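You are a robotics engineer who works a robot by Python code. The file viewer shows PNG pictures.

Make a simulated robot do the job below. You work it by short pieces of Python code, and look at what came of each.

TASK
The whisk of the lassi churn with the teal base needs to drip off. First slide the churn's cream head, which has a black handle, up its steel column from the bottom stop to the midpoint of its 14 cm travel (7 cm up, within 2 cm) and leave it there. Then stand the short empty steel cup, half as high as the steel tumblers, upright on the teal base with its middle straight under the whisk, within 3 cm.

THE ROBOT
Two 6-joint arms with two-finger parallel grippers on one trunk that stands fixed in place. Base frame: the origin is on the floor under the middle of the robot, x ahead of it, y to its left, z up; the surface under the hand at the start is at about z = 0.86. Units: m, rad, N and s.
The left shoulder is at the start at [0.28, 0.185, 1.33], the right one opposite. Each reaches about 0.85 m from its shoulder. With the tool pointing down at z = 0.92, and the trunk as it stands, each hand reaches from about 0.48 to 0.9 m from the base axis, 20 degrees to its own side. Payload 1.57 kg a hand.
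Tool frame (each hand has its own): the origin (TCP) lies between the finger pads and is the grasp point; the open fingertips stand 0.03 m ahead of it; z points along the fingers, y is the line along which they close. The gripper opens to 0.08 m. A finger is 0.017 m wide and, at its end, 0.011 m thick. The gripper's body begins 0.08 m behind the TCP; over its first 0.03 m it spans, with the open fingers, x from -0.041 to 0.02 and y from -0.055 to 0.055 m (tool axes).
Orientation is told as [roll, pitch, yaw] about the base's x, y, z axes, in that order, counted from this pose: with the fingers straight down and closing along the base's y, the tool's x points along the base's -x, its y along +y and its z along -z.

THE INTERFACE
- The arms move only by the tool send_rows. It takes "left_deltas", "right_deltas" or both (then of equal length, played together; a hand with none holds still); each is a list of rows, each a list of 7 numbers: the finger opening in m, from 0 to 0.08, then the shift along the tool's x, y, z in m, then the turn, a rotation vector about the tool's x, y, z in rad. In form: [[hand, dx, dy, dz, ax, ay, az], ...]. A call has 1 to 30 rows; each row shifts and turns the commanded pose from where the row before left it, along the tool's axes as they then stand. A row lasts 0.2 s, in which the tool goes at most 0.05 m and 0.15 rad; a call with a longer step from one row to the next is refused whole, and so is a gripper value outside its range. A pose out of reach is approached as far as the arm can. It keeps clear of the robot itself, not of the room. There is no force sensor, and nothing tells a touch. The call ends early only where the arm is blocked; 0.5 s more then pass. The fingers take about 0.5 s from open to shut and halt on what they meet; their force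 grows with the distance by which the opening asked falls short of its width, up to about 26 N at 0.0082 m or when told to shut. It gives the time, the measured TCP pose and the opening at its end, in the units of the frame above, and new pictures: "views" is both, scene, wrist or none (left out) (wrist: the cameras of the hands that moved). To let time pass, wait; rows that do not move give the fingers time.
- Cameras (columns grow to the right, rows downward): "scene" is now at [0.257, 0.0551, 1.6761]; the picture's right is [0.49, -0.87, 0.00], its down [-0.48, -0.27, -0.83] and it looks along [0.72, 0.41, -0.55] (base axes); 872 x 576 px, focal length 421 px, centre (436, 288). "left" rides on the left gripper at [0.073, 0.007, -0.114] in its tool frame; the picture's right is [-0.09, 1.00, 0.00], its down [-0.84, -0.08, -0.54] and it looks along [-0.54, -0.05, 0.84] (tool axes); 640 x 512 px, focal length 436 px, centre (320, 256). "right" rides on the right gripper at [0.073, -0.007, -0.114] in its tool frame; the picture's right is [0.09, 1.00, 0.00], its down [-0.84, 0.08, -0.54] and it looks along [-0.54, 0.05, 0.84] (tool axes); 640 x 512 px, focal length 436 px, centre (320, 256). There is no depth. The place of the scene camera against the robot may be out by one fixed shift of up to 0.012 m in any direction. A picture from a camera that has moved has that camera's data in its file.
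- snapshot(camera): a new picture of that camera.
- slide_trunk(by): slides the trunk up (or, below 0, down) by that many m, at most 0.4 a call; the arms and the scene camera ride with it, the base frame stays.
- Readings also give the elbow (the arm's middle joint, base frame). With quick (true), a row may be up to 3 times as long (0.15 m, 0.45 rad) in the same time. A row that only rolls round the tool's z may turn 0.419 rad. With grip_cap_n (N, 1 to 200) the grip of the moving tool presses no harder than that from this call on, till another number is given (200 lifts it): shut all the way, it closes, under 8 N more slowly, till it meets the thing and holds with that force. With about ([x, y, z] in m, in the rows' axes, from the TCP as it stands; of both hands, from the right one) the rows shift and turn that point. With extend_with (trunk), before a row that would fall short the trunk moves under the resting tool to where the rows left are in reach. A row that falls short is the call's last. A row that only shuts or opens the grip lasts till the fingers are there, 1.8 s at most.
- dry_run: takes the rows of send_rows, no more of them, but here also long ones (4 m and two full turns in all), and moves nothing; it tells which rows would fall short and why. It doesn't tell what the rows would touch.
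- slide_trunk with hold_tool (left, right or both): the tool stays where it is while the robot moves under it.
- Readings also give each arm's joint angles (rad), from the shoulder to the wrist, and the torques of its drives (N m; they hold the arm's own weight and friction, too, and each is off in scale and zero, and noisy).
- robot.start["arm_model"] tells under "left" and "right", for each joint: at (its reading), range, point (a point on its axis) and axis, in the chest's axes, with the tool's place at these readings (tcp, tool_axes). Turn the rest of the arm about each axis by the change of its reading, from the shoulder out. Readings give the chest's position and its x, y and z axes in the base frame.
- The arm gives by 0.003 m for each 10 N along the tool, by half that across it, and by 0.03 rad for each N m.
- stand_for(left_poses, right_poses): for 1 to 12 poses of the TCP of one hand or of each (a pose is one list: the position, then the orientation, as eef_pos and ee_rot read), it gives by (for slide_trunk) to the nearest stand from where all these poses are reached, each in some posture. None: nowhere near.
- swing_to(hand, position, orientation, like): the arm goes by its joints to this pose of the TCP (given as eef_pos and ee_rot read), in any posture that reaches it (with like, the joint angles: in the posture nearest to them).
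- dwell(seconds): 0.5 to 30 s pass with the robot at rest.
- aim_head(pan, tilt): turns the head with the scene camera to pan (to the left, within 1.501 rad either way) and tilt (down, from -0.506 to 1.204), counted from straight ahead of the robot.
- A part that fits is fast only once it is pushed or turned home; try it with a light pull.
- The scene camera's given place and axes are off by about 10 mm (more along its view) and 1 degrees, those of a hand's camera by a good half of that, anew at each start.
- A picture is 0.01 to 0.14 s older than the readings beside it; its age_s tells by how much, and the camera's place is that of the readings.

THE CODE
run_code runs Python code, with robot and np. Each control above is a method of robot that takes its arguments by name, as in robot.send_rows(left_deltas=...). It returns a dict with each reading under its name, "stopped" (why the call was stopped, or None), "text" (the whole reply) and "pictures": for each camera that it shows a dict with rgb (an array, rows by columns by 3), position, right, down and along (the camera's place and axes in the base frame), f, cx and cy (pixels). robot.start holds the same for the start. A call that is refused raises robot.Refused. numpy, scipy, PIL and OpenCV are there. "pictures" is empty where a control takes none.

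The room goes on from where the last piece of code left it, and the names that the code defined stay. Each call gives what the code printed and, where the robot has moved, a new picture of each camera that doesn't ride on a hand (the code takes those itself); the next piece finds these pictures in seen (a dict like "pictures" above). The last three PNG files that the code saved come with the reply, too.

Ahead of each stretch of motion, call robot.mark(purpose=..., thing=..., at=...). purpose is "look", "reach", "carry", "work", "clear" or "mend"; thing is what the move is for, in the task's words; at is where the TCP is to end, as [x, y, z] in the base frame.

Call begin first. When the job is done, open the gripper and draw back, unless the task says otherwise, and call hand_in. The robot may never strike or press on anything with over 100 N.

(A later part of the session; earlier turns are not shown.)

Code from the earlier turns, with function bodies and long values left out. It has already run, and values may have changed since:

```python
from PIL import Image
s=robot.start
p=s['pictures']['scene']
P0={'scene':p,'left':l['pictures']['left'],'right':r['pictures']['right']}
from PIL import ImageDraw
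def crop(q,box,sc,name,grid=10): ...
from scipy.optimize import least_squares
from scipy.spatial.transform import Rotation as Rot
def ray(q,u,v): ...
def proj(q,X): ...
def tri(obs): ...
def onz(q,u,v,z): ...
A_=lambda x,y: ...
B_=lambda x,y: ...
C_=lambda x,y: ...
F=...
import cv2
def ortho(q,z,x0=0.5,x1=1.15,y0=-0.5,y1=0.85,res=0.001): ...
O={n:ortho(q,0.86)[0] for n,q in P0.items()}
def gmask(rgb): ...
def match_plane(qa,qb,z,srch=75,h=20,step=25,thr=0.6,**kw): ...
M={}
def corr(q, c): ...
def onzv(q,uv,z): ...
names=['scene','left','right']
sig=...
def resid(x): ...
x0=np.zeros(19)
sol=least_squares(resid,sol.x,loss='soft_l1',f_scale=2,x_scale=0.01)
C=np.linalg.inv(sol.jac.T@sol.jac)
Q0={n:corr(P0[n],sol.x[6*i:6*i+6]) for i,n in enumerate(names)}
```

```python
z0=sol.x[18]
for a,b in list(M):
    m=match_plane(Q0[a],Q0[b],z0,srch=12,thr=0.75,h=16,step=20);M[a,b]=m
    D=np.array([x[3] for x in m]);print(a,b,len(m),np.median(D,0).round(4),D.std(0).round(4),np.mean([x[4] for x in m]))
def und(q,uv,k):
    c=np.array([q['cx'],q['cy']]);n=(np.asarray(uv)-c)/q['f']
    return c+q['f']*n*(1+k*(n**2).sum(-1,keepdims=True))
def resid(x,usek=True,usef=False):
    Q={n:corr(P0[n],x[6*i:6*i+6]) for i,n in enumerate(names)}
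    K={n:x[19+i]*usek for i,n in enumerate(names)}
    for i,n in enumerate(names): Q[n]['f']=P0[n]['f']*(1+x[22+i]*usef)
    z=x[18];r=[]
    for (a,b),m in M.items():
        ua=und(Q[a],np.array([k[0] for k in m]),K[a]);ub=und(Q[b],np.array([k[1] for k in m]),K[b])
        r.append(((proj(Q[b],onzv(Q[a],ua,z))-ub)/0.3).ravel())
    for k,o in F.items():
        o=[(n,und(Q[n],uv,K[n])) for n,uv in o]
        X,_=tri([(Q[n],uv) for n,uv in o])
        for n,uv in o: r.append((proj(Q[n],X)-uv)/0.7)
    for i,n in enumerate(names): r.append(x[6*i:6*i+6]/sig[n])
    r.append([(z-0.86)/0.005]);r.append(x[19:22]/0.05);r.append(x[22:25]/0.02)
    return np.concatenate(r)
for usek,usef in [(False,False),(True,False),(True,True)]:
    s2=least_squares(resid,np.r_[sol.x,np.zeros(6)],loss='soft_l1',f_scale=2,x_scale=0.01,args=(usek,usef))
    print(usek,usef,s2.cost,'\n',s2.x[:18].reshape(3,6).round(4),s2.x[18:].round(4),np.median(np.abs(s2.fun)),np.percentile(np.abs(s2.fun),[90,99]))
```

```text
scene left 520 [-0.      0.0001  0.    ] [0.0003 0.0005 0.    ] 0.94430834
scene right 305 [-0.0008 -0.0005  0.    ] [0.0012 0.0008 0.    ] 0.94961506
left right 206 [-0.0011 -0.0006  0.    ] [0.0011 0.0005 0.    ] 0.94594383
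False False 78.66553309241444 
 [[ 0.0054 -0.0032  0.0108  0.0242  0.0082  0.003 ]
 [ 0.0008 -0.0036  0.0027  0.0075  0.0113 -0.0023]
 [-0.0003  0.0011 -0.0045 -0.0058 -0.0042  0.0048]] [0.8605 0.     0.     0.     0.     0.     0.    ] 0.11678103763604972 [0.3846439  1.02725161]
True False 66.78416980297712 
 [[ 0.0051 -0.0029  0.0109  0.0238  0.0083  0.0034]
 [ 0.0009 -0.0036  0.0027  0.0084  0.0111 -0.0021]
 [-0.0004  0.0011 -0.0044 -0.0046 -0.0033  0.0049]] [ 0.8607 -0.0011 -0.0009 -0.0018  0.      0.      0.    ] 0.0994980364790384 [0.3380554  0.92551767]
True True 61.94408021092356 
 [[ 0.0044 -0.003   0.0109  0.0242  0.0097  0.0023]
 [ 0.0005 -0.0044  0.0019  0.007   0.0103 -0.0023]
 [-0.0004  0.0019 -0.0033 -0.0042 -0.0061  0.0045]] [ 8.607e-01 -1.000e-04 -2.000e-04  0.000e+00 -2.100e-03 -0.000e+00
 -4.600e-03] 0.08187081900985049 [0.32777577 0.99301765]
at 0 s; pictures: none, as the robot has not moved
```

```python
s2=least_squares(resid,np.r_[sol.x,np.zeros(6)],loss='soft_l1',f_scale=2,x_scale=0.01,args=(False,False))
CAL={n:s2.x[6*i:6*i+6].copy() for i,n in enumerate(names)};ZT=s2.x[18]
Q0={n:corr(P0[n],CAL[n]) for n in names}
for k,o in F.items():
    X,res=tri([(Q0[n],uv) for n,uv in o]);print(k,X.round(4),res)
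def px(box,sc,pts): return np.array([[box[0]+x/sc-.5,box[1]+y/sc-.5] for x,y in pts])
def fitcirc(obs,x0):
    def f(x):
        r=[]
        for q,uv in obs:
            W=onzv(q,uv,x[2]);r.append(np.hypot(W[:,0]-x[0],W[:,1]-x[1])-x[3])
        return np.concatenate(r)*1000
    s=least_squares(f,x0,x_scale=0.01);return s.x.round(4),np.abs(s.fun).max().round(2)
sa=((400,290),8);lb=((300,280),7);sc_=((450,455),8);rc=((380,80),5)
print('cup',fitcirc([(Q0['scene'],px(*sa,[(259,860),(372,770),(487,860),(375,947),(290,920),(460,800)])),(Q0['left'],px(*lb,[(173,330),(310,226),(438,322),(300,432)])),(Q0['right'],px(*rc,[(980,965),(1120,853),(1188,905),(1050,1018)]))],[.9,.38,.92,.03]))
print('white',fitcirc([(Q0['scene'],px(*sa,[(460,490),(570,418),(686,492),(575,565)])),(Q0['left'],px(*lb,[(227,808),(365,718),(494,802),(355,898)])),(Q0['right'],px(*rc,[(1000,1243),(1075,1290),(940,1387)]))],[1,.38,.95,.03]))
print('tumb back',fitcirc([(Q0['scene'],px(*sa,[(76,220),(205,150),(330,222),(200,298)])),(Q0['left'],px(*lb,[(755,975),(945,852),(1092,945),(900,1070)]))],[1,.5,.98,.04]))
print('tumb1',fitcirc([(Q0['scene'],px(*sc_,[(132,285),(290,142),(486,325),(330,474)])),(Q0['right'],px(*rc,[(683,385),(875,204),(990,305),(795,489)]))],[.7,.2,.98,.04]))
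print('tumb2',fitcirc([(Q0['scene'],px(*sc_,[(661,540),(815,388),(1049,615),(900,769)])),(Q0['right'],px(*rc,[(234,335),(405,164),(536,283),(360,456)]))],[.7,.08,.98,.04]))
print('headtop',fitcirc([(Q0['scene'],px((480,290),6,[(378,180),(490,113),(679,222),(565,289),(450,262)])),(Q0['left'],px((120,270),6,[(98,1405),(285,1306),(450,1352),(525,1440)]))],[.9,.145,1.22,.05]))
print('headbot',fitcirc([(Q0['scene'],px((480,290),6,[(335,490),(400,555),(505,584),(590,555)])),(Q0['left'],px((120,270),6,[(260,905),(400,824),(560,858),(622,945)]))],[.9,.145,1.1,.05]))
# cup bottoms
print(onzv(Q0['left'],px(*lb,[(295,90)]),ZT),onzv(Q0['scene'],px(*sa,[(372,1078)]),ZT))
# column top: on x,y of column
for n,uv in [('scene',A_(478,705)[1]),('left',B_(680,615)[1])]: print('col foot near', onzv(Q0[n],[uv],0.877))
o,d=ray(Q0['scene'],600.3,214);print('coltop',o+d*(1.02-o[0])/d[0])
o,d=ray(Q0['scene'],480,57);print('shelf ray',[ (o+d*(x-o[0])/d[0]).round(3) for x in (0.9,1.0,1.1)])
```

```text
whisk [0.9226 0.1448 0.9117] [array([ 0. , -0.2]), array([-0. , -0.2])]
switch [0.9896 0.0859 0.9115] [array([ 0. , -0.1]), array([-0. , -0.1]), array([-0., -0.])]
baseFL [0.8447 0.2316 0.8766] [array([-0.4,  0.4]), array([-0.4, -0.1]), array([-0.1,  0.8])]
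baseFR [0.8485 0.0586 0.872 ] [array([0.1, 0.2]), array([0.1, 0.2])]
baseBL [1.0764 0.2329 0.8773] [array([ 0., -0.]), array([-0., -0.])]
scFL [0.8839 0.2469 0.8673] [array([0.2, 0.7]), array([0.2, 0.5]), array([0.4, 0.2])]
scBL [1.0295 0.2479 0.8707] [array([-0. ,  0.1]), array([0. , 0.2])]
scFR [0.8853 0.0449 0.8645] [array([0. , 0.1]), array([0.1, 0.1])]
scBR [1.0378 0.0456 0.8616] [array([-0.1, -0.5]), array([-0.2, -0.6])]
boxFL [0.9983 0.1107 0.953 ] [array([0.7, 0.4]), array([0.4, 0.2]), array([ 0.5, -0.1])]
boxFR [1.0064 0.0601 0.9462] [array([-0. ,  0.7]), array([0. , 0.3]), array([0.2, 0.5])]
hL [0.884  0.1762 1.1603] [array([ 0. , -0.1]), array([-0. , -0.1])]
hR [0.885  0.1161 1.1593] [array([ 0. , -0.1]), array([-0. , -0.2])]
hcL [0.8483 0.1729 1.1586] [array([-0.1,  0.6]), array([0.1, 0.9])]
hcR [0.8488 0.1174 1.1591] [array([-0.1,  0.5]), array([0.1, 0.7])]
cup (array([0.9032, 0.3804, 0.9196, 0.0344]), np.float64(1.0))
white (array([1.0501, 0.3855, 0.95  , 0.0365]), np.float64(0.61))
tumb back (array([1.0523, 0.5253, 1.0073, 0.0426]), np.float64(1.88))
tumb1 (array([0.6915, 0.186 , 0.9804, 0.0384]), np.float64(0.16))
tumb2 (array([0.6921, 0.0663, 0.9806, 0.0384]), np.float64(0.18))
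headtop (array([0.9216, 0.1461, 1.2139, 0.0441]), np.float64(0.97))
headbot (array([0.9237, 0.1455, 1.0948, 0.0446]), np.float64(1.33))
[[0.87080927 0.382624   0.86051301]] [[0.87483274 0.36457507 0.86051301]]
col foot near [[1.04446427 0.14091947 0.877     ]]
col foot near [[1.04361912 0.14640553 0.877     ]]
coltop [1.02       0.14243963 1.38864376]
shelf ray [array([0.9  , 0.336, 1.632]), array([1.   , 0.38 , 1.625]), array([1.1  , 0.424, 1.619])]
at 0 s; pictures: none, as the robot has not moved
```

```python
AM=s['arm_model']['left']
R0=np.diag([-1.,1,-1])
def R_of(rpy): return Rot.from_euler('xyz',rpy).as_matrix()@R0
def rpy_of(R): return Rot.from_matrix(R@R0.T).as_euler('xyz')
CH=np.array(s['chest position'])
def fk(q,full=False):
    R=np.eye(3);t=np.zeros(3);pts=[]
    for i in range(7):
        pt=np.array(AM['point'][i]);pts.append(R@pt+t+CH)
        ax=np.array(AM['axis'][i])
        if np.linalg.norm(ax)<.5: continue
        Ri=Rot.from_rotvec(ax/np.linalg.norm(ax)*(q[i]-AM['at'][i])).as_matrix()
        t=R@(pt-Ri@pt)+t;R=R@Ri
    P=R@np.array(AM['tcp'])+t+CH;Rt=R@np.array(AM['tool_axes']).T
    return (P,Rt,np.array(pts)) if full else (P,Rt)
idx=[0,1,3,4,5,6];rng=np.array(AM['range'])
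def ik(P,R,q0):
    def f(x):
        q=np.zeros(7);q[idx]=x;p_,r_=fk(q)
        return np.r_[p_-P,0.3*Rot.from_matrix(r_@R.T).as_rotvec(),1e-4*(x-np.array(q0)[idx])]
    so=least_squares(f,np.clip(np.array(q0)[idx],rng[idx,0]+1e-3,rng[idx,1]-1e-3),bounds=(rng[idx,0],rng[idx,1]))
    q=np.zeros(7);q[idx]=so.x;return q,np.linalg.norm(so.fun[:6])
def Rtilt(theta,yaw): return R_of([0,-np.radians(theta),np.radians(yaw)])
RH=np.array([[0,1,0],[0,0,1],[1,0,0]],float).T   # tool x=+y, y=+z, z=+x
print(np.linalg.det(RH),rpy_of(RH))
qs=np.array(s['left_joint angles'])
np.set_printoptions(precision=3,suppress=True,linewidth=160)
for P in ([.775,.146,1.159],[.838,.146,1.159],[.838,.146,1.229],[.78,.146,1.229]):
    q,e=ik(np.array(P),RH,[0,1,0,1.8,0,-1.4,-1.5]);print(P,q,round(e,4),fk(q,True)[2][3])
for th in (45,50,55):
  for yaw in (10,0,-10,-20,-30,-40):
    o=[]
    for P in ([.90,.38,.902],[.92,.145,.918]):
        q,e=ik(np.array(P),Rtilt(th,yaw),[0.3,1.6,0,.7,1.2,-.5,-1.2]);o+= [q,round(e,4)]
    print(th,yaw,*o)
```

```text
1.0 [ 1.57079633  0.         -1.57079633]
[0.775, 0.146, 1.159] [-0.145  1.089  0.     2.29   0.149 -1.806 -1.536] 0.0 [0.584 0.141 1.451]
[0.838, 0.146, 1.159] [-0.118  1.087  0.     2.078  0.118 -1.595 -1.568] 0.0 [0.585 0.149 1.451]
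[0.838, 0.146, 1.229] [-0.118  0.866  0.     2.182  0.119 -1.477 -1.582] 0.0 [0.551 0.153 1.516]
[0.78, 0.146, 1.229] [-0.143  0.841  0.     2.388  0.143 -1.658 -1.558] 0.0 [0.545 0.147 1.522]
45 10 [ 0.345  1.539  0.     1.134 -0.378 -0.331  0.238] 0.0 [-0.14   1.48   0.     1.214  0.631 -0.38  -0.37 ] 0.0
45 0 [ 0.399  1.556  0.     1.082  2.268  0.366 -2.591] 0.0 [-0.084  1.47   0.     1.246  0.168 -0.362 -0.098] 0.0
45 -10 [ 0.447  1.591  0.     0.984  1.821  0.439 -2.314] 0.0 [-0.027  1.471  0.     1.241 -0.296 -0.365  0.172] 0.0
45 -20 [ 0.486  1.651  0.     0.824  1.449  0.556 -2.09 ] 0.0 [ 0.028  1.485  0.     1.198  2.386  0.39  -2.698] 0.0
45 -30 [ 0.516  1.77   0.     0.535  1.133  0.738 -1.885] 0.0 [ 0.077  1.513  0.     1.114  1.952  0.445 -2.44 ] 0.0
45 -40 [ 0.533  1.9    0.     0.229  0.955  0.936 -1.787] 0.0131 [ 0.118  1.56   0.     0.983  1.575  0.541 -2.22 ] 0.0
50 10 [ 0.35   1.559  0.     1.164 -0.303 -0.465  0.159] 0.0 [-0.149  1.501  0.     1.242  0.525 -0.507 -0.257] 0.0
50 0 [ 0.409  1.576  0.     1.11   2.422  0.481 -2.753] 0.0 [-0.087  1.491  0.     1.277  0.138 -0.5   -0.066] 0.0
50 -10 [ 0.462  1.612  0.     1.005  2.005  0.526 -2.507] 0.0 [-0.023  1.492  0.     1.271 -0.244 -0.501  0.117] 0.0
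50 -20 [ 0.505  1.674  0.     0.836  1.617  0.616 -2.262] 0.0 [ 0.038  1.506  0.     1.225  2.508  0.511 -2.828] 0.0
50 -30 [ 0.537  1.802  0.     0.522  1.262  0.778 -2.005] 0.0 [ 0.093  1.535  0.     1.136  2.111  0.543 -2.609] 0.0
50 -40 [ 0.554  1.923  0.     0.229  1.066  0.958 -1.88 ] 0.0151 [ 0.137  1.583  0.     0.997  1.732  0.613 -2.385] 0.0
55 10 [ 0.354  1.587  0.     1.178 -0.265 -0.592  0.118] 0.0 [-0.157  1.531  0.     1.254  0.469 -0.63  -0.194] 0.0
55 0 [ 0.419  1.605  0.     1.119 -0.636 -0.596  0.298] 0.0 [-0.089  1.52   0.     1.291  0.123 -0.631 -0.049] 0.0
55 -10 [ 0.476  1.642  0.     1.009  2.121  0.621 -2.628] 0.0 [-0.019  1.522  0.     1.285 -0.217 -0.631  0.087] 0.0
55 -20 [ 0.522  1.707  0.     0.827  1.738  0.689 -2.384] 0.0 [ 0.048  1.536  0.     1.237  2.575  0.631 -2.903] 0.0
55 -30 [ 0.556  1.855  0.     0.467  1.358  0.832 -2.081] 0.0 [ 0.107  1.565  0.     1.142  2.209  0.645 -2.716] 0.0
55 -40 [ 0.573  1.947  0.     0.229  1.172  0.985 -1.967] 0.0182 [ 0.155  1.615  0.     0.993  1.843  0.695 -2.501] 0.0
at 0 s; pictures: none, as the robot has not moved
```

```python
def rows_from(poses,grips):
    rows=[]
    for (Pa,Ra),(Pb,Rb),g in zip(poses[:-1],poses[1:],grips):
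        rows.append([float(g),*map(float,Ra.T@(Pb-Pa)),*map(float,Rot.from_matrix(Ra.T@Rb).as_rotvec())])
    return rows
def ease(n,ramp=0.25):
    t=(np.arange(2000)+.5)/2000
    v=np.minimum(1,np.minimum(t,1-t)/ramp);v=np.sin(v*np.pi/2)
    c=np.r_[0,np.cumsum(v)];c/=c[-1]
    return np.interp(np.linspace(0,1,n+1),np.linspace(0,1,2001),c)
def lim(rows):
    a=np.array(rows);return np.linalg.norm(a[:,1:4],axis=1).max(),np.linalg.norm(a[:,4:],axis=1).max()
def cur(r): return np.array(r['left_eef_pos']),R_of(r['left_ee_rot'])
Ppre=np.array([.775,.146,1.159])
qpre,_=ik(Ppre,RH,[0,1,0,1.8,0,-1.4,-1.5])
for u in np.linspace(0,1,11):
    P,R,pts=fk(qs+(qpre-qs)*u,True);print(round(u,1),P,R[:,2],'tip',P+.03*R[:,2],'wrist',pts[5],'elbow',pts[3])
```

```text
0.0 [0.448 0.371 1.403] [ 0.     0.001 -1.   ] tip [0.448 0.371 1.373] wrist [0.448 0.371 1.628] elbow [0.251 0.155 1.658]
0.1 [0.519 0.399 1.363] [ 0.125  0.096 -0.988] tip [0.523 0.402 1.333] wrist [0.491 0.377 1.585] elbow [0.281 0.187 1.66 ]
0.2 [0.59  0.41  1.324] [ 0.26   0.168 -0.951] tip [0.598 0.415 1.296] wrist [0.532 0.372 1.538] elbow [0.316 0.213 1.657]
0.3 [0.656 0.406 1.288] [ 0.399  0.218 -0.891] tip [0.668 0.413 1.261] wrist [0.566 0.357 1.488] elbow [0.355 0.231 1.648]
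0.4 [0.713 0.389 1.255] [ 0.533  0.246 -0.809] tip [0.729 0.397 1.231] wrist [0.593 0.334 1.437] elbow [0.397 0.241 1.634]
0.5 [0.759 0.362 1.226] [ 0.659  0.254 -0.708] tip [0.779 0.369 1.205] wrist [0.611 0.304 1.385] elbow [0.438 0.242 1.614]
0.6 [0.792 0.325 1.202] [ 0.771  0.241 -0.59 ] tip [0.815 0.332 1.184] wrist [0.619 0.271 1.334] elbow [0.478 0.235 1.589]
0.7 [0.811 0.283 1.183] [ 0.865  0.209 -0.456] tip [0.837 0.289 1.169] wrist [0.616 0.236 1.285] elbow [0.514 0.221 1.56 ]
0.8 [0.814 0.237 1.169] [ 0.937  0.157 -0.311] tip [0.842 0.242 1.16 ] wrist [0.603 0.202 1.239] elbow [0.544 0.199 1.527]
0.9 [0.802 0.191 1.161] [ 0.984  0.087 -0.158] tip [0.831 0.193 1.157] wrist [0.58  0.171 1.197] elbow [0.568 0.172 1.49 ]
1.0 [0.775 0.146 1.159] [ 1. -0. -0.] tip [0.805 0.146 1.159] wrist [0.55  0.146 1.159] elbow [0.584 0.141 1.451]
at 0 s; pictures: none, as the robot has not moved
```

```python
Ppre=np.array([.788,.146,1.159])
qpre,_=ik(Ppre,RH,[0,1,0,1.8,0,-1.4,-1.5])
def qpath(u):
    q=qs+(qpre-qs)*u
    w=1-(1-u)**1.6
    q[0]=qs[0]+(qpre[0]-qs[0])*w
    b=np.sin(np.pi*u**1.25)
    q[3]+=0.22*b; q[1]-=0.10*b; q[5]-=0.06*b
    q[4]=qpre[4]*np.clip((u-.55)/.45,0,1)**1.5
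    return q
for u in np.linspace(0,1,11):
    P,R,pts=fk(qpath(u),True);print(round(u,1),P,R[:,2],'tip',P+.03*R[:,2],'wrist',pts[5],qpath(u))
n=22
poses=[fk(qpath(u)) for u in ease(n)]
poses[0]=cur(s)
grips=np.interp(np.arange(n),[0,6,n-4],[.08,.08,.05])
rows1=rows_from(poses,grips);print(lim(rows1))
d=robot.dry_run(left_deltas=rows1);print(d['text'])
```

```text
0.0 [0.448 0.371 1.403] [ 0.     0.001 -1.   ] tip [0.448 0.371 1.373] wrist [0.448 0.371 1.628] [ 0.833 -0.234  0.     2.026  0.     1.349 -0.833]
0.1 [0.521 0.382 1.358] [ 0.114  0.092 -0.989] tip [0.525 0.385 1.328] wrist [0.496 0.361 1.581] [ 0.682 -0.12   0.     2.087  0.     1.027 -0.904]
0.2 [0.588 0.371 1.314] [ 0.245  0.147 -0.958] tip [0.595 0.375 1.285] wrist [0.532 0.338 1.529] [ 0.541 -0.011  0.     2.16   0.     0.703 -0.975]
0.3 [0.644 0.344 1.274] [ 0.384  0.167 -0.908] tip [0.655 0.349 1.247] wrist [0.557 0.306 1.478] [ 0.41   0.098  0.     2.234  0.     0.377 -1.046]
0.4 [0.688 0.308 1.241] [ 0.523  0.156 -0.838] tip [0.704 0.312 1.216] wrist [0.571 0.273 1.43 ] [ 0.29   0.21   0.     2.3    0.     0.054 -1.117]
0.5 [0.723 0.267 1.216] [ 0.653  0.12  -0.747] tip [0.742 0.271 1.194] wrist [0.576 0.24  1.384] [ 0.182  0.329  0.     2.35   0.    -0.264 -1.188]
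0.6 [0.75  0.227 1.199] [ 0.769  0.069 -0.636] tip [0.773 0.229 1.18 ] wrist [0.577 0.211 1.342] [ 0.086  0.458  0.     2.379  0.005 -0.577 -1.26 ]
0.7 [0.77  0.192 1.186] [ 0.864  0.024 -0.503] tip [0.796 0.192 1.171] wrist [0.576 0.186 1.299] [ 0.003  0.599  0.     2.381  0.027 -0.882 -1.331]
0.8 [0.785 0.165 1.177] [ 0.937 -0.006 -0.35 ] tip [0.813 0.165 1.166] wrist [0.574 0.167 1.256] [-0.065  0.752  0.     2.356  0.058 -1.181 -1.402]
0.9 [0.792 0.149 1.168] [ 0.984 -0.016 -0.18 ] tip [0.822 0.148 1.163] wrist [0.571 0.152 1.209] [-0.114  0.916  0.     2.309  0.097 -1.473 -1.473]
1.0 [0.788 0.146 1.159] [ 1. -0. -0.] tip [0.818 0.146 1.159] wrist [0.563 0.146 1.159] [-0.139  1.085  0.     2.249  0.141 -1.761 -1.544]
(np.float64(0.04328570585617586), np.float64(0.1387739906570036))
every row is in reach
at 0 s; pictures: scene
```

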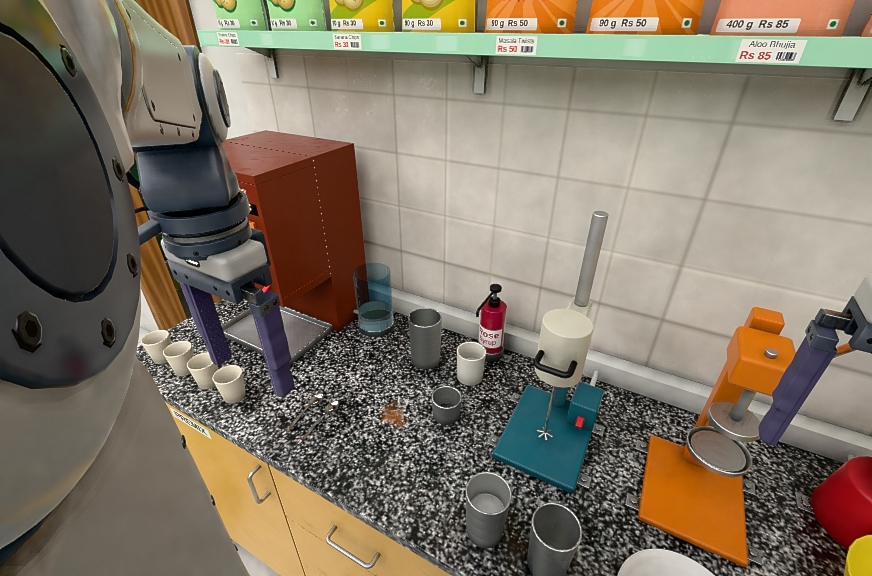

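```python
Ppre=np.array([.782,.146,1.159])
qpre,_=ik(Ppre,RH,[0,1,0,1.8,0,-1.4,-1.5])
poses=[fk(qpath(u)) for u in ease(n)];poses[0]=cur(s)
rows1=rows_from(poses,grips);print(lim(rows1))
robot.mark(purpose='reach',thing="black handle of the churn's cream head",at=[.838,.146,1.159])
r1=robot.send_rows(left_deltas=rows1,views='both')
print(r1['text'])
Image.fromarray(r1['pictures']['left']['rgb']).save('l1.png')
```

```text
(np.float64(0.043377184863664604), np.float64(0.13878962389396984))
clock: 5.2
left_eef_pos: [0.7822, 0.1447, 1.1598]
left_ee_rot: [1.576, 0.001, -1.573]
left_gripper_width: 0.0502
left_joint angles: [-0.14, 1.086, 0.0, 2.269, 0.141, -1.785, -1.543]
left_joint torques: [0.47, -16.33, 0.01, -0.26, -0.03, -0.94, -0.01]
left_elbow: [0.5833, 0.1394, 1.4527]
right_eef_pos: [0.598, -0.1163, 1.4148]
right_ee_rot: [0.0, 0.0, 0.0]
right_gripper_width: 0.0798
right_joint angles: [-0.211, -0.01, 0.0, 1.766, 0.0, 1.386, 0.211]
right_joint torques: [-0.63, -7.75, 0.1, -7.34, -0.04, 0.0, 0.02]
right_elbow: [0.3096, -0.179, 1.6596]
left joints allow a turn about the tool's z of: [1.396, -4.538]
trunk travel left (down, up): [-0.925, 0.065]
chest position: [0.2794, 0.0006, 1.3298]
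chest axes: [[1.0, 0.0, 0.0], [0.0, 1.0, 0.0], [0.0, 0.0, 1.0]]
head pan, tilt: [0.518, 0.585]
at 5 s; pictures: scene, l1.png
```

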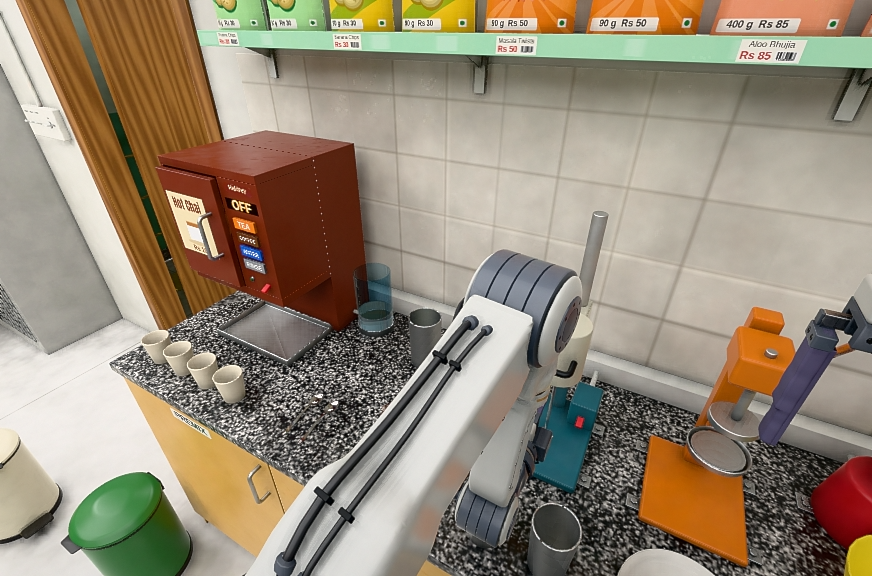

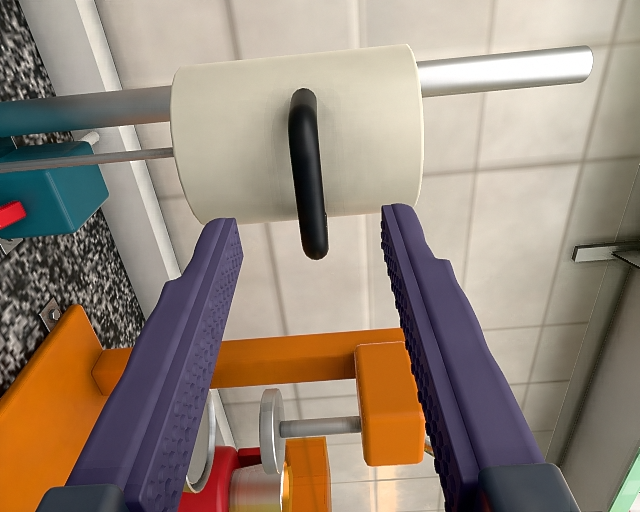

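```python
def circ(c,r,n=60):
    t=np.linspace(0,2*np.pi,n);return np.array(c)+np.stack([r*np.cos(t),r*np.sin(t),0*t],1)
def overlay(q,curves,name,box=None,sc=2):
    im=Image.fromarray(q['rgb'])
    if box is None: box=(0,0,im.width,im.height)
    im=im.crop(box);im=im.resize((im.width*sc,im.height*sc),Image.BICUBIC);d=ImageDraw.Draw(im)
    for c in curves:
        c=np.atleast_2d(c)
        if ((c-q['position'])@q['along']).min()<0.01: continue
        uv=(proj(q,c)-box[:2]+.5)*sc
        if len(uv)==1: x,y=uv[0];d.ellipse([x-3,y-3,x+3,y+3],outline=(0,255,0))
        else: d.line([tuple(a) for a in uv],fill=(0,255,0),width=1)
    im.save(name)
def churn(dz=0):
    z=np.array([0,0,dz])
    return [circ([.9225,.1457,1.2139]+z,.0443),circ([.9225,.1457,1.0948]+z,.0443),
      np.array([[.885,.176,1.159],[.8485,.176,1.159],[.8485,.116,1.159],[.885,.116,1.159]])+z,
      np.array([[.9226,.1448,.9117],[.9226,.1448,1.095]])+z]
def fingers(P,R,w):
    o=[]
    for sg in(-1,1):
        o.append(P+np.array([[.0085,sg*w/2,-.03],[.0085,sg*w/2,.03],[-.0085,sg*w/2,.03],[-.0085,sg*w/2,-.03]])@R.T)
    return o+[P]
L1=corr(r1['pictures']['left'],CAL['left'])
P,R=cur(r1)
overlay(L1,churn()+fingers(P,R,.0502)+[np.array([.9896,.0859,.9115]),np.array([1.0378,.0456,.863])],'a.png')
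rr=robot.snapshot(camera='right')['pictures']['right']
overlay(corr(rr,CAL['right']),churn()+fingers(P,R,.0502),'b.png')
```

```text
at 5 s; pictures: a.png, b.png
```

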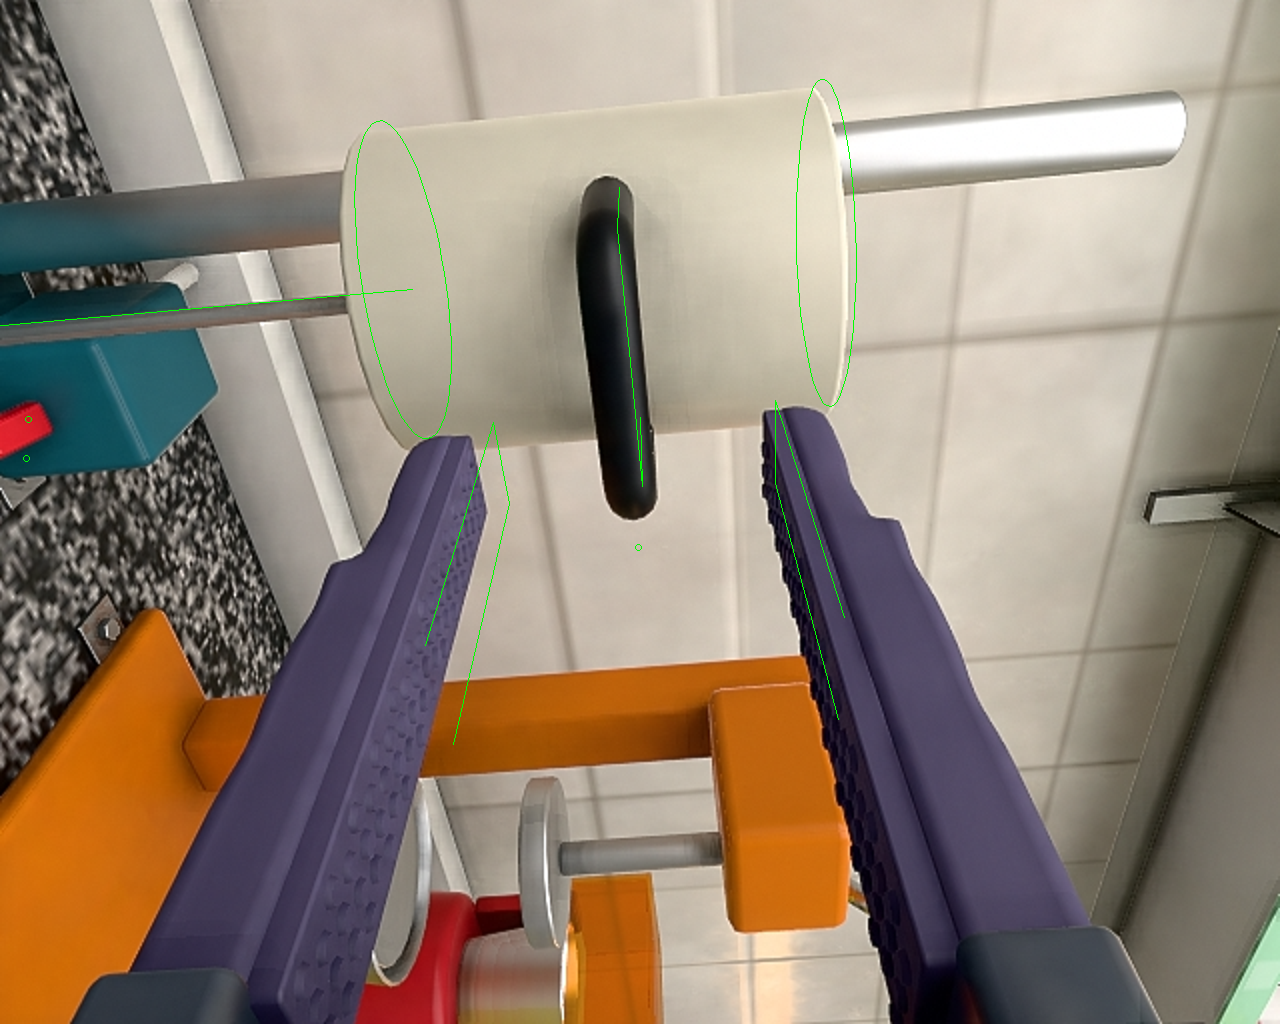

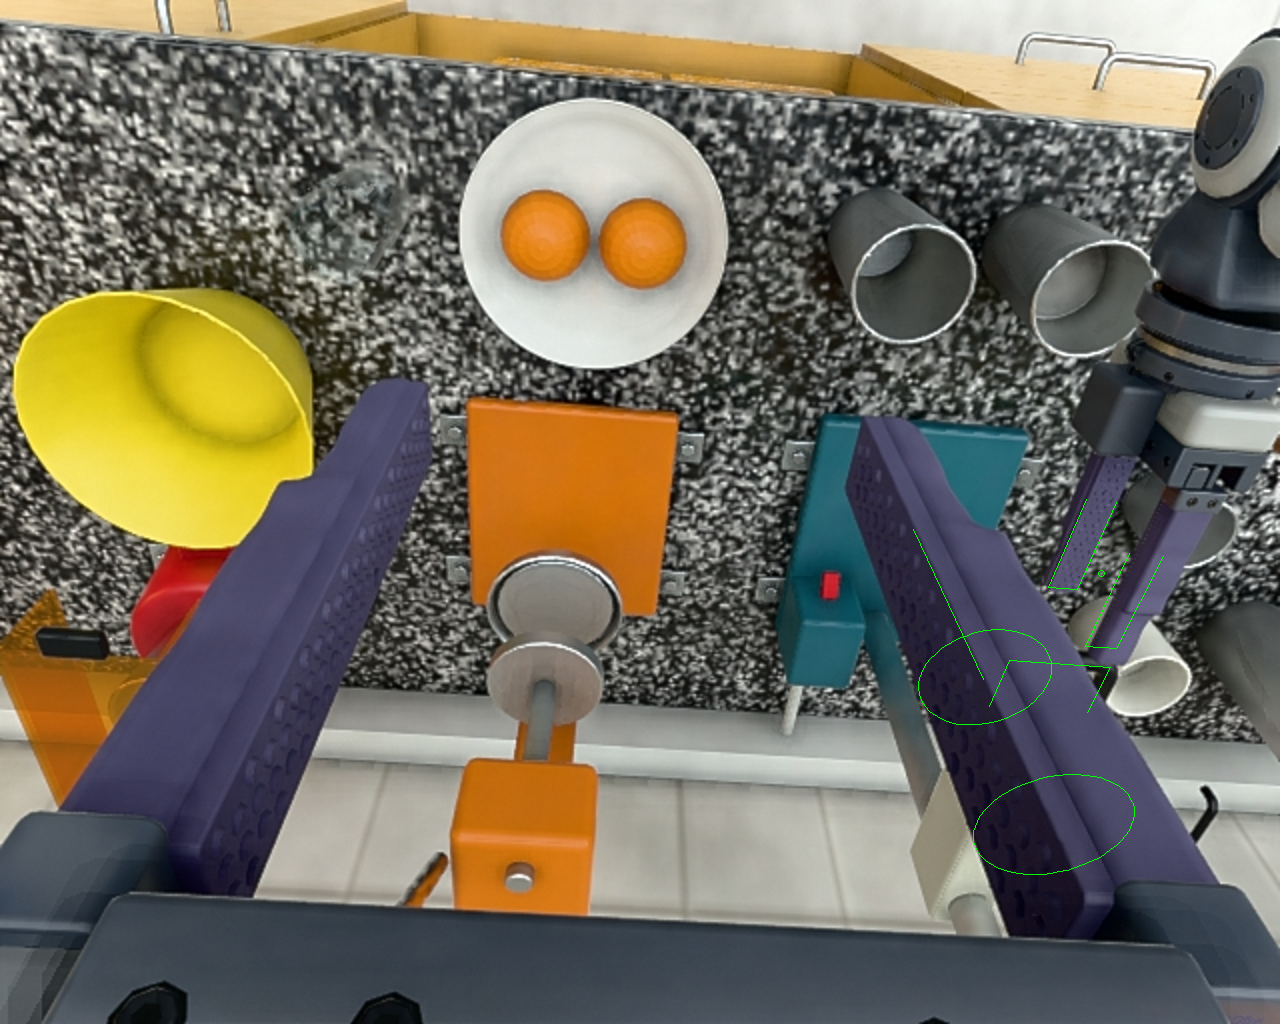

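```python
def line(Pa,Ra,Pb,Rb,n,ramp=.35):
    rv=Rot.from_matrix(Ra.T@Rb).as_rotvec()
    return [(Pa+(np.array(Pb)-Pa)*u,Ra@Rot.from_rotvec(rv*u).as_matrix()) for u in ease(n,ramp)]
P,R=cur(r1)
Pg=np.array([.839,.146,1.159])
rows=rows_from(line(P,R,Pg,RH,5),[.05,.048,.045,.042,.04])+[[0,0,0,0,0,0,0]]
r2=robot.send_rows(left_deltas=rows,views='wrist')
print(r2['text'])
Image.fromarray(r2['pictures']['left']['rgb']).save('l2.png')
```

```text
clock: 7.1
left_eef_pos: [0.8403, 0.1482, 1.1604]
left_ee_rot: [1.57, -0.004, -1.575]
left_gripper_width: 0.0118
left_joint angles: [-0.11, 1.086, 0.0, 2.077, 0.106, -1.592, -1.566]
left_joint torques: [-0.01, -15.72, -0.02, -0.71, 0.0, -0.31, 0.02]
left_elbow: [0.586, 0.1527, 1.4526]
right_eef_pos: [0.5979, -0.1164, 1.4148]
right_ee_rot: [0.0, 0.0, 0.0]
right_gripper_width: 0.0798
right_joint angles: [-0.211, -0.01, 0.0, 1.766, 0.0, 1.386, 0.211]
right_joint torques: [-0.53, -7.71, 0.08, -7.01, -0.04, -0.02, 0.03]
right_elbow: [0.3096, -0.179, 1.6596]
left joints allow a turn about the tool's z of: [1.396, -4.538]
trunk travel left (down, up): [-0.925, 0.065]
chest position: [0.2794, 0.0006, 1.3299]
chest axes: [[1.0, 0.0, 0.0], [0.0, 1.0, 0.0], [0.0, 0.0, 1.0]]
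head pan, tilt: [0.518, 0.585]
at 7 s; pictures: scene, l2.png
```

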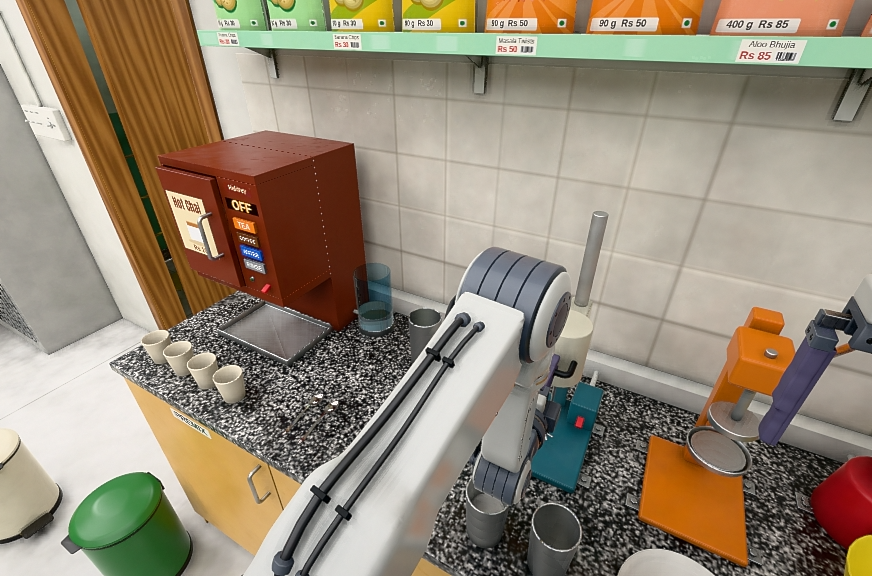

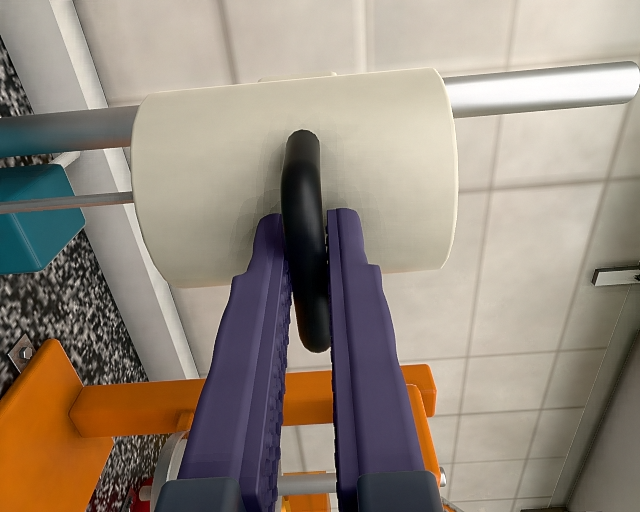

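```python
P,R=cur(r2)
robot.mark(purpose='work',thing="churn's cream head, slid 7 cm up its column",at=[float(P[0]),float(P[1]),float(P[2]+.071)])
rows=rows_from(line(P,RH,P+[0,0,.071],RH,9),[0]*9)
r3=robot.send_rows(left_deltas=rows,views='both')
print(r3['text'])
Image.fromarray(r3['pictures']['left']['rgb']).save('l3.png')
```

```text
clock: 9.3
left_eef_pos: [0.8412, 0.1481, 1.227]
left_ee_rot: [1.558, -0.001, -1.574]
left_gripper_width: 0.0117
left_joint angles: [-0.11, 0.859, 0.0, 2.183, 0.108, -1.461, -1.58]
left_joint torques: [0.51, -30.02, -0.1, -8.64, 0.12, -5.8, 0.04]
left_elbow: [0.5496, 0.1569, 1.5183]
right_eef_pos: [0.5989, -0.1164, 1.4149]
right_ee_rot: [0.0, 0.0, 0.0]
right_gripper_width: 0.0798
right_joint angles: [-0.211, -0.01, 0.0, 1.766, 0.0, 1.388, 0.211]
right_joint torques: [-0.62, -7.92, 0.06, -7.25, -0.03, -0.01, 0.03]
right_elbow: [0.3096, -0.179, 1.6596]
left joints allow a turn about the tool's z of: [1.396, -4.538]
trunk travel left (down, up): [-0.925, 0.065]
chest position: [0.2819, 0.0003, 1.3296]
chest axes: [[1.0, 0.0, -0.0007], [0.0, 1.0, -0.0001], [0.0007, 0.0001, 1.0]]
head pan, tilt: [0.518, 0.585]
at 9 s; pictures: scene, l3.png
```

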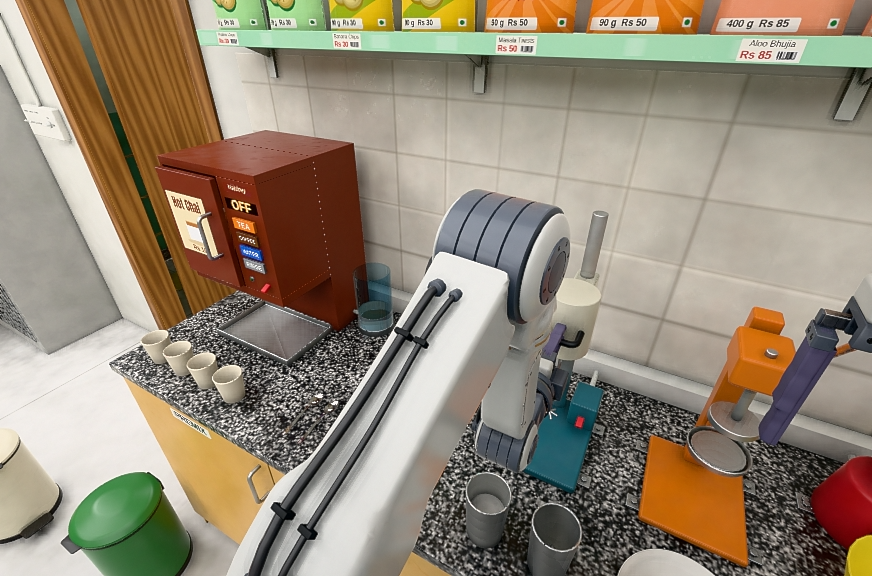

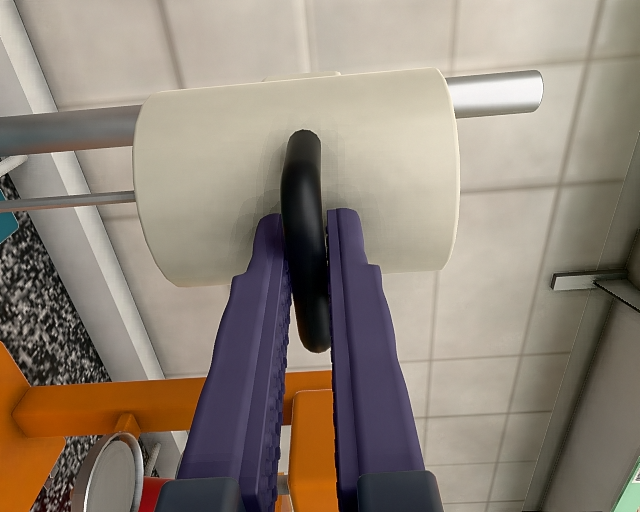

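```python
robot.mark(purpose='clear',thing="black handle of the churn's cream head",at=[.785,.16,1.23])
r4=robot.send_rows(left_deltas=[[.04,0,0,0,0,0,0]],views='both')
print(r4['text'])
S4=corr(r4['pictures']['scene'],CAL['scene'])
overlay(S4,churn(.0666),'a.png',box=(500,200,640,480),sc=5)
Image.fromarray(r4['pictures']['left']['rgb']).save('l4.png')
```

```text
clock: 10.3
left_eef_pos: [0.8405, 0.1468, 1.2307]
left_ee_rot: [1.566, 0.002, -1.575]
left_gripper_width: 0.0397
left_joint angles: [-0.112, 0.86, 0.0, 2.178, 0.108, -1.464, -1.585]
left_joint torques: [-0.25, -15.67, 0.05, -2.14, 0.01, -0.96, 0.0]
left_elbow: [0.5496, 0.1569, 1.5183]
right_eef_pos: [0.5971, -0.1158, 1.4145]
right_ee_rot: [0.0, 0.0, 0.0]
right_gripper_width: 0.0798
right_joint angles: [-0.211, -0.01, 0.0, 1.768, 0.0, 1.386, 0.211]
right_joint torques: [-0.58, -7.74, 0.11, -7.77, -0.02, 0.08, 0.02]
right_elbow: [0.3096, -0.179, 1.6596]
left joints allow a turn about the tool's z of: [1.396, -4.538]
trunk travel left (down, up): [-0.925, 0.065]
chest position: [0.2798, 0.0004, 1.3303]
chest axes: [[1.0, 0.0, -0.0002], [0.0, 1.0, 0.0], [0.0002, 0.0, 1.0]]
head pan, tilt: [0.518, 0.585]
at 10 s; pictures: scene, a.png, l4.png
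```

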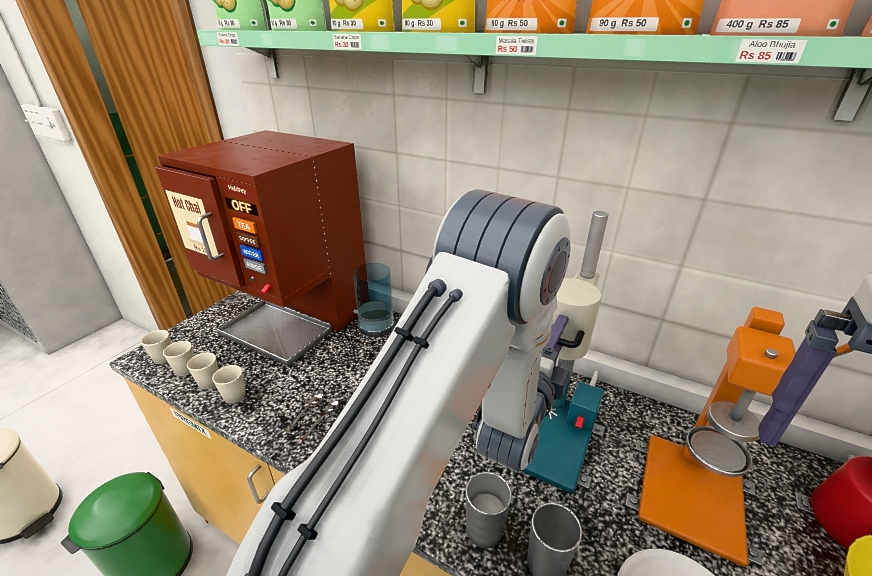

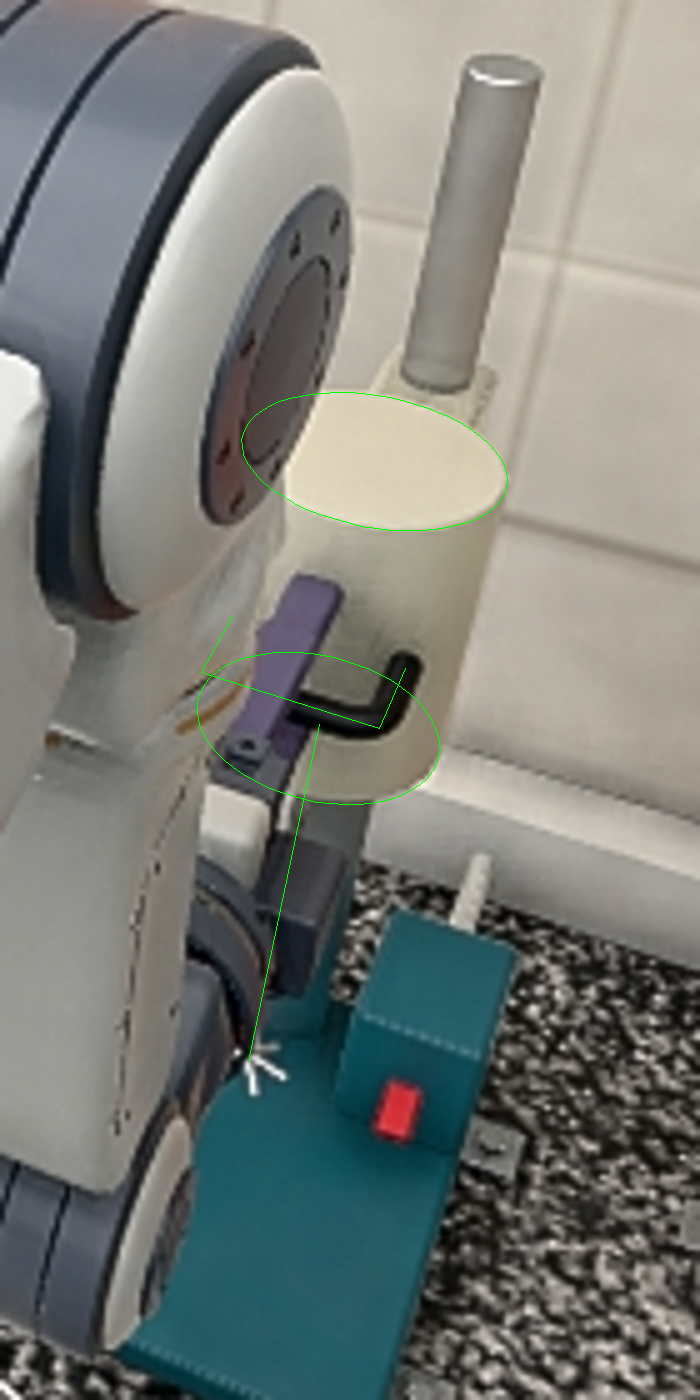

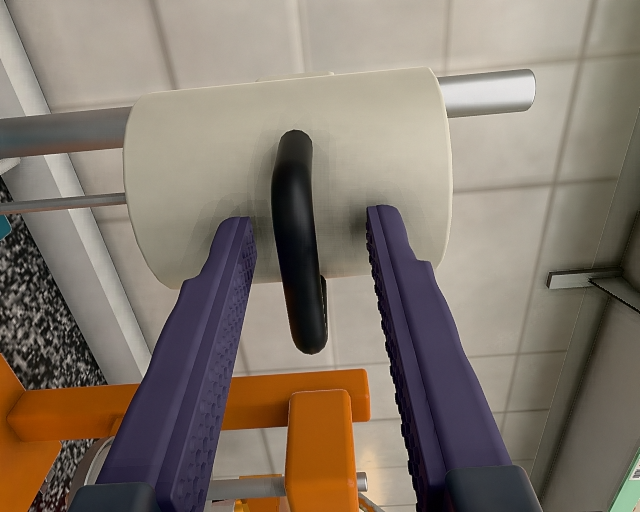

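```python
from scipy.interpolate import BSpline
def spline(ctrl,k=3):
    ctrl=np.array(ctrl,float);m=len(ctrl);k=min(k,m-1)
    t=np.r_[np.zeros(k),np.linspace(0,1,m-k+1),np.ones(k)]
    X=BSpline(t,ctrl,k)(np.linspace(0,1,1001))
    L=np.r_[0,np.cumsum(np.linalg.norm(np.diff(X,axis=0),axis=1))]
    return (lambda u: np.array([np.interp(u*L[-1],L,X[:,i]) for i in range(3)])),L[-1]
def sm(t,ramp=.3):
    e=ease(400,ramp);return np.interp(np.clip(t,0,1),np.linspace(0,1,401),e)
def slerp(Ra,Rb,u): return Ra@Rot.from_rotvec(Rot.from_matrix(Ra.T@Rb).as_rotvec()*u).as_matrix()
CAMT=np.array([.073,.007,-.114])
def show(poses,q):
    for P,R in poses:
        q,e=ik(P,R,q);print(P,'tip',P+.03*R[:,2],'cam',P+R@CAMT,q,round(e,3))
CUP=np.array([.9032,.3804,.898])
RC=Rtilt(50,-5);Gc=CUP-.006*RC[:,2];Pc=Gc-.085*RC[:,2]
P,R=cur(r4)
f,L=spline([P,P+[-.04,0,0],[.775,.165,1.231],[.765,.34,1.10],Pc-.05*RC[:,2],Pc]);print(L)
n=23;us=ease(n,.3)
poses=[(f(u),slerp(R,RC,sm((i/n-.2)/.74,.2))) for i,u in enumerate(us)]
grips=np.interp(np.arange(n),[0,3,12],[.04,.048,.08])
rows5=rows_from(poses,grips);print(lim(rows5))
show(poses,np.array(r4['left_joint angles']))
print(robot.dry_run(left_deltas=rows5)['text'])
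```

```text
0.4353810681911629
(np.float64(0.02420537903955224), np.float64(0.114297579259363))
[0.841 0.147 1.231] tip [0.87  0.147 1.231] cam [0.727 0.22  1.238] [-0.112  0.859  0.     2.176  0.108 -1.46  -1.584] 0.0
[0.838 0.147 1.231] tip [0.868 0.147 1.231] cam [0.724 0.22  1.238] [-0.113  0.857  0.     2.187  0.109 -1.468 -1.584] 0.0
[0.83  0.147 1.231] tip [0.86  0.147 1.231] cam [0.716 0.221 1.238] [-0.115  0.851  0.     2.216  0.111 -1.492 -1.581] 0.0
[0.817 0.148 1.23 ] tip [0.847 0.148 1.23 ] cam [0.703 0.222 1.238] [-0.115  0.844  0.     2.264  0.111 -1.533 -1.576] 0.0
[0.801 0.154 1.229] tip [0.831 0.154 1.229] cam [0.687 0.227 1.236] [-0.103  0.843  0.     2.321  0.099 -1.589 -1.571] 0.0
[0.787 0.168 1.222] tip [0.817 0.168 1.222] cam [0.674 0.241 1.23 ] [-0.06   0.862  0.     2.364  0.057 -1.648 -1.564] 0.0
[0.78  0.187 1.211] tip [0.81  0.187 1.21 ] cam [0.666 0.259 1.218] [-0.004  0.888  0.     2.379  0.014 -1.673 -1.527] 0.0
[0.776 0.206 1.198] tip [0.806 0.207 1.196] cam [0.66  0.276 1.203] [ 0.05   0.909  0.     2.382 -0.018 -1.663 -1.455] 0.0
[0.774 0.226 1.184] tip [0.804 0.228 1.181] cam [0.656 0.292 1.187] [ 0.102  0.923  0.     2.377 -0.045 -1.629 -1.364] 0.0
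[0.772 0.245 1.169] tip [0.802 0.247 1.164] cam [0.652 0.307 1.17 ] [ 0.154  0.937  0.     2.365 -0.076 -1.581 -1.27 ] 0.0
[0.771 0.264 1.153] tip [0.801 0.266 1.147] cam [0.649 0.322 1.154] [ 0.207  0.952  0.     2.344 -0.111 -1.524 -1.177] 0.0
[0.771 0.282 1.137] tip [0.8   0.285 1.13 ] cam [0.647 0.336 1.137] [ 0.26   0.968  0.     2.315 -0.151 -1.459 -1.082] 0.0
[0.772 0.299 1.12 ] tip [0.8   0.302 1.111] cam [0.646 0.349 1.12 ] [ 0.311  0.987  0.     2.278 -0.193 -1.387 -0.985] 0.0
[0.773 0.316 1.103] tip [0.801 0.319 1.092] cam [0.646 0.362 1.103] [ 0.358  1.009  0.     2.231 -0.239 -1.309 -0.884] 0.0
[0.776 0.331 1.084] tip [0.803 0.334 1.072] cam [0.647 0.373 1.085] [ 0.401  1.035  0.     2.175 -0.287 -1.226 -0.777] 0.0
[0.779 0.345 1.065] tip [0.806 0.348 1.052] cam [0.649 0.383 1.068] [ 0.439  1.066  0.     2.11  -0.339 -1.141 -0.663] 0.0
[0.783 0.358 1.045] tip [0.81 0.36 1.03] cam [0.652 0.392 1.049] [ 0.471  1.103  0.     2.033 -0.395 -1.054 -0.538] 0.0
[0.79  0.369 1.025] tip [0.815 0.37  1.009] cam [0.658 0.399 1.031] [ 0.496  1.145  0.     1.946 -0.459 -0.965 -0.4  ] 0.0
[0.798 0.378 1.005] tip [0.823 0.378 0.988] cam [0.665 0.404 1.014] [ 0.514  1.189  0.     1.851 -0.531 -0.877 -0.245] 0.0
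[0.807 0.383 0.987] tip [0.831 0.383 0.969] cam [0.674 0.406 1.   ] [ 0.523  1.233  0.     1.752 -0.616 -0.793 -0.071] 0.0
[0.817 0.386 0.974] tip [0.841 0.385 0.955] cam [0.684 0.406 0.989] [ 0.525  1.273  0.     1.661 -0.702 -0.725  0.094] 0.0
[0.826 0.387 0.964] tip [0.849 0.385 0.945] cam [0.693 0.406 0.981] [ 0.522  1.305  0.     1.591 -0.763 -0.684  0.209] 0.0
[0.832 0.387 0.958] tip [0.855 0.385 0.939] cam [0.699 0.405 0.976] [ 0.516  1.326  0.     1.552 -0.778 -0.668  0.241] 0.0
[0.834 0.386 0.956] tip [0.857 0.384 0.937] cam [0.701 0.405 0.974] [ 0.514  1.334  0.     1.539 -0.779 -0.664  0.246] 0.0
every row is in reach
at 10 s; pictures: scene
```

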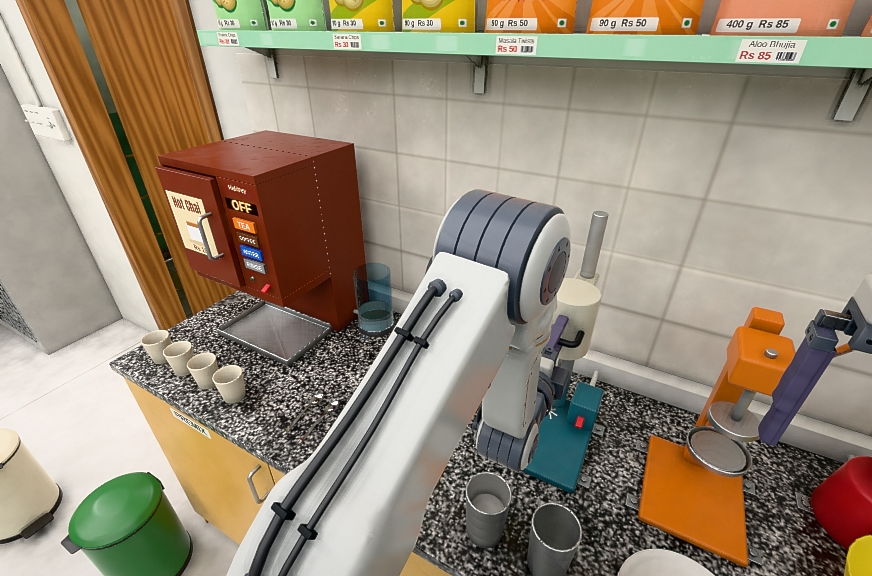

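```python
n=20;us=ease(n,.3)
poses=[(f(u),slerp(R,RC,sm((i/n-.2)/.76,.2))) for i,u in enumerate(us)]
grips=np.interp(np.arange(n),[0,3,11],[.04,.05,.08])
rows5=rows_from(poses,grips);print(lim(rows5))
robot.mark(purpose='reach',thing='short empty steel cup',at=[float(a) for a in Gc])
r5=robot.send_rows(left_deltas=rows5,views='both')
print(r5['text'])
P,R=cur(r5)
def cup(c,z0): return [circ([c[0],c[1],z0+.059],.0344),circ([c[0],c[1],z0],.032)]
L5=corr(r5['pictures']['left'],CAL['left'])
overlay(L5,cup(CUP,ZT)+fingers(P,R,.08)+churn(.0666),'a.png')
rr=robot.snapshot(camera='right')['pictures']['right']
overlay(corr(rr,CAL['right']),cup(CUP,ZT)+fingers(P,R,.08),'b.png',box=(380,20,640,380),sc=4)
```

```text
(np.float64(0.027835358832402127), np.float64(0.12798321046015532))
clock: 14.6
left_eef_pos: [0.831, 0.3867, 0.9544]
left_ee_rot: [-0.002, -0.875, -0.083]
left_gripper_width: 0.0797
left_joint angles: [0.517, 1.339, 0.0, 1.545, -0.768, -0.674, 0.234]
left_joint torques: [-0.42, -19.02, -0.15, -2.99, 0.16, -0.73, -0.02]
left_elbow: [0.5645, 0.3494, 1.3717]
right_eef_pos: [0.597, -0.1158, 1.4148]
right_ee_rot: [0.0, 0.0, 0.0]
right_gripper_width: 0.0798
right_joint angles: [-0.211, -0.01, 0.0, 1.766, 0.0, 1.386, 0.211]
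right_joint torques: [-0.64, -7.49, 0.04, -7.45, -0.06, 0.03, 0.03]
right_elbow: [0.3096, -0.179, 1.6596]
left joints allow a turn about the tool's z of: [3.142, -2.793]
trunk travel left (down, up): [-0.925, 0.065]
chest position: [0.2798, 0.0005, 1.3303]
chest axes: [[1.0, 0.0, -0.0001], [0.0, 1.0, 0.0], [0.0001, 0.0, 1.0]]
head pan, tilt: [0.518, 0.585]
at 15 s; pictures: scene, a.png, b.png
```

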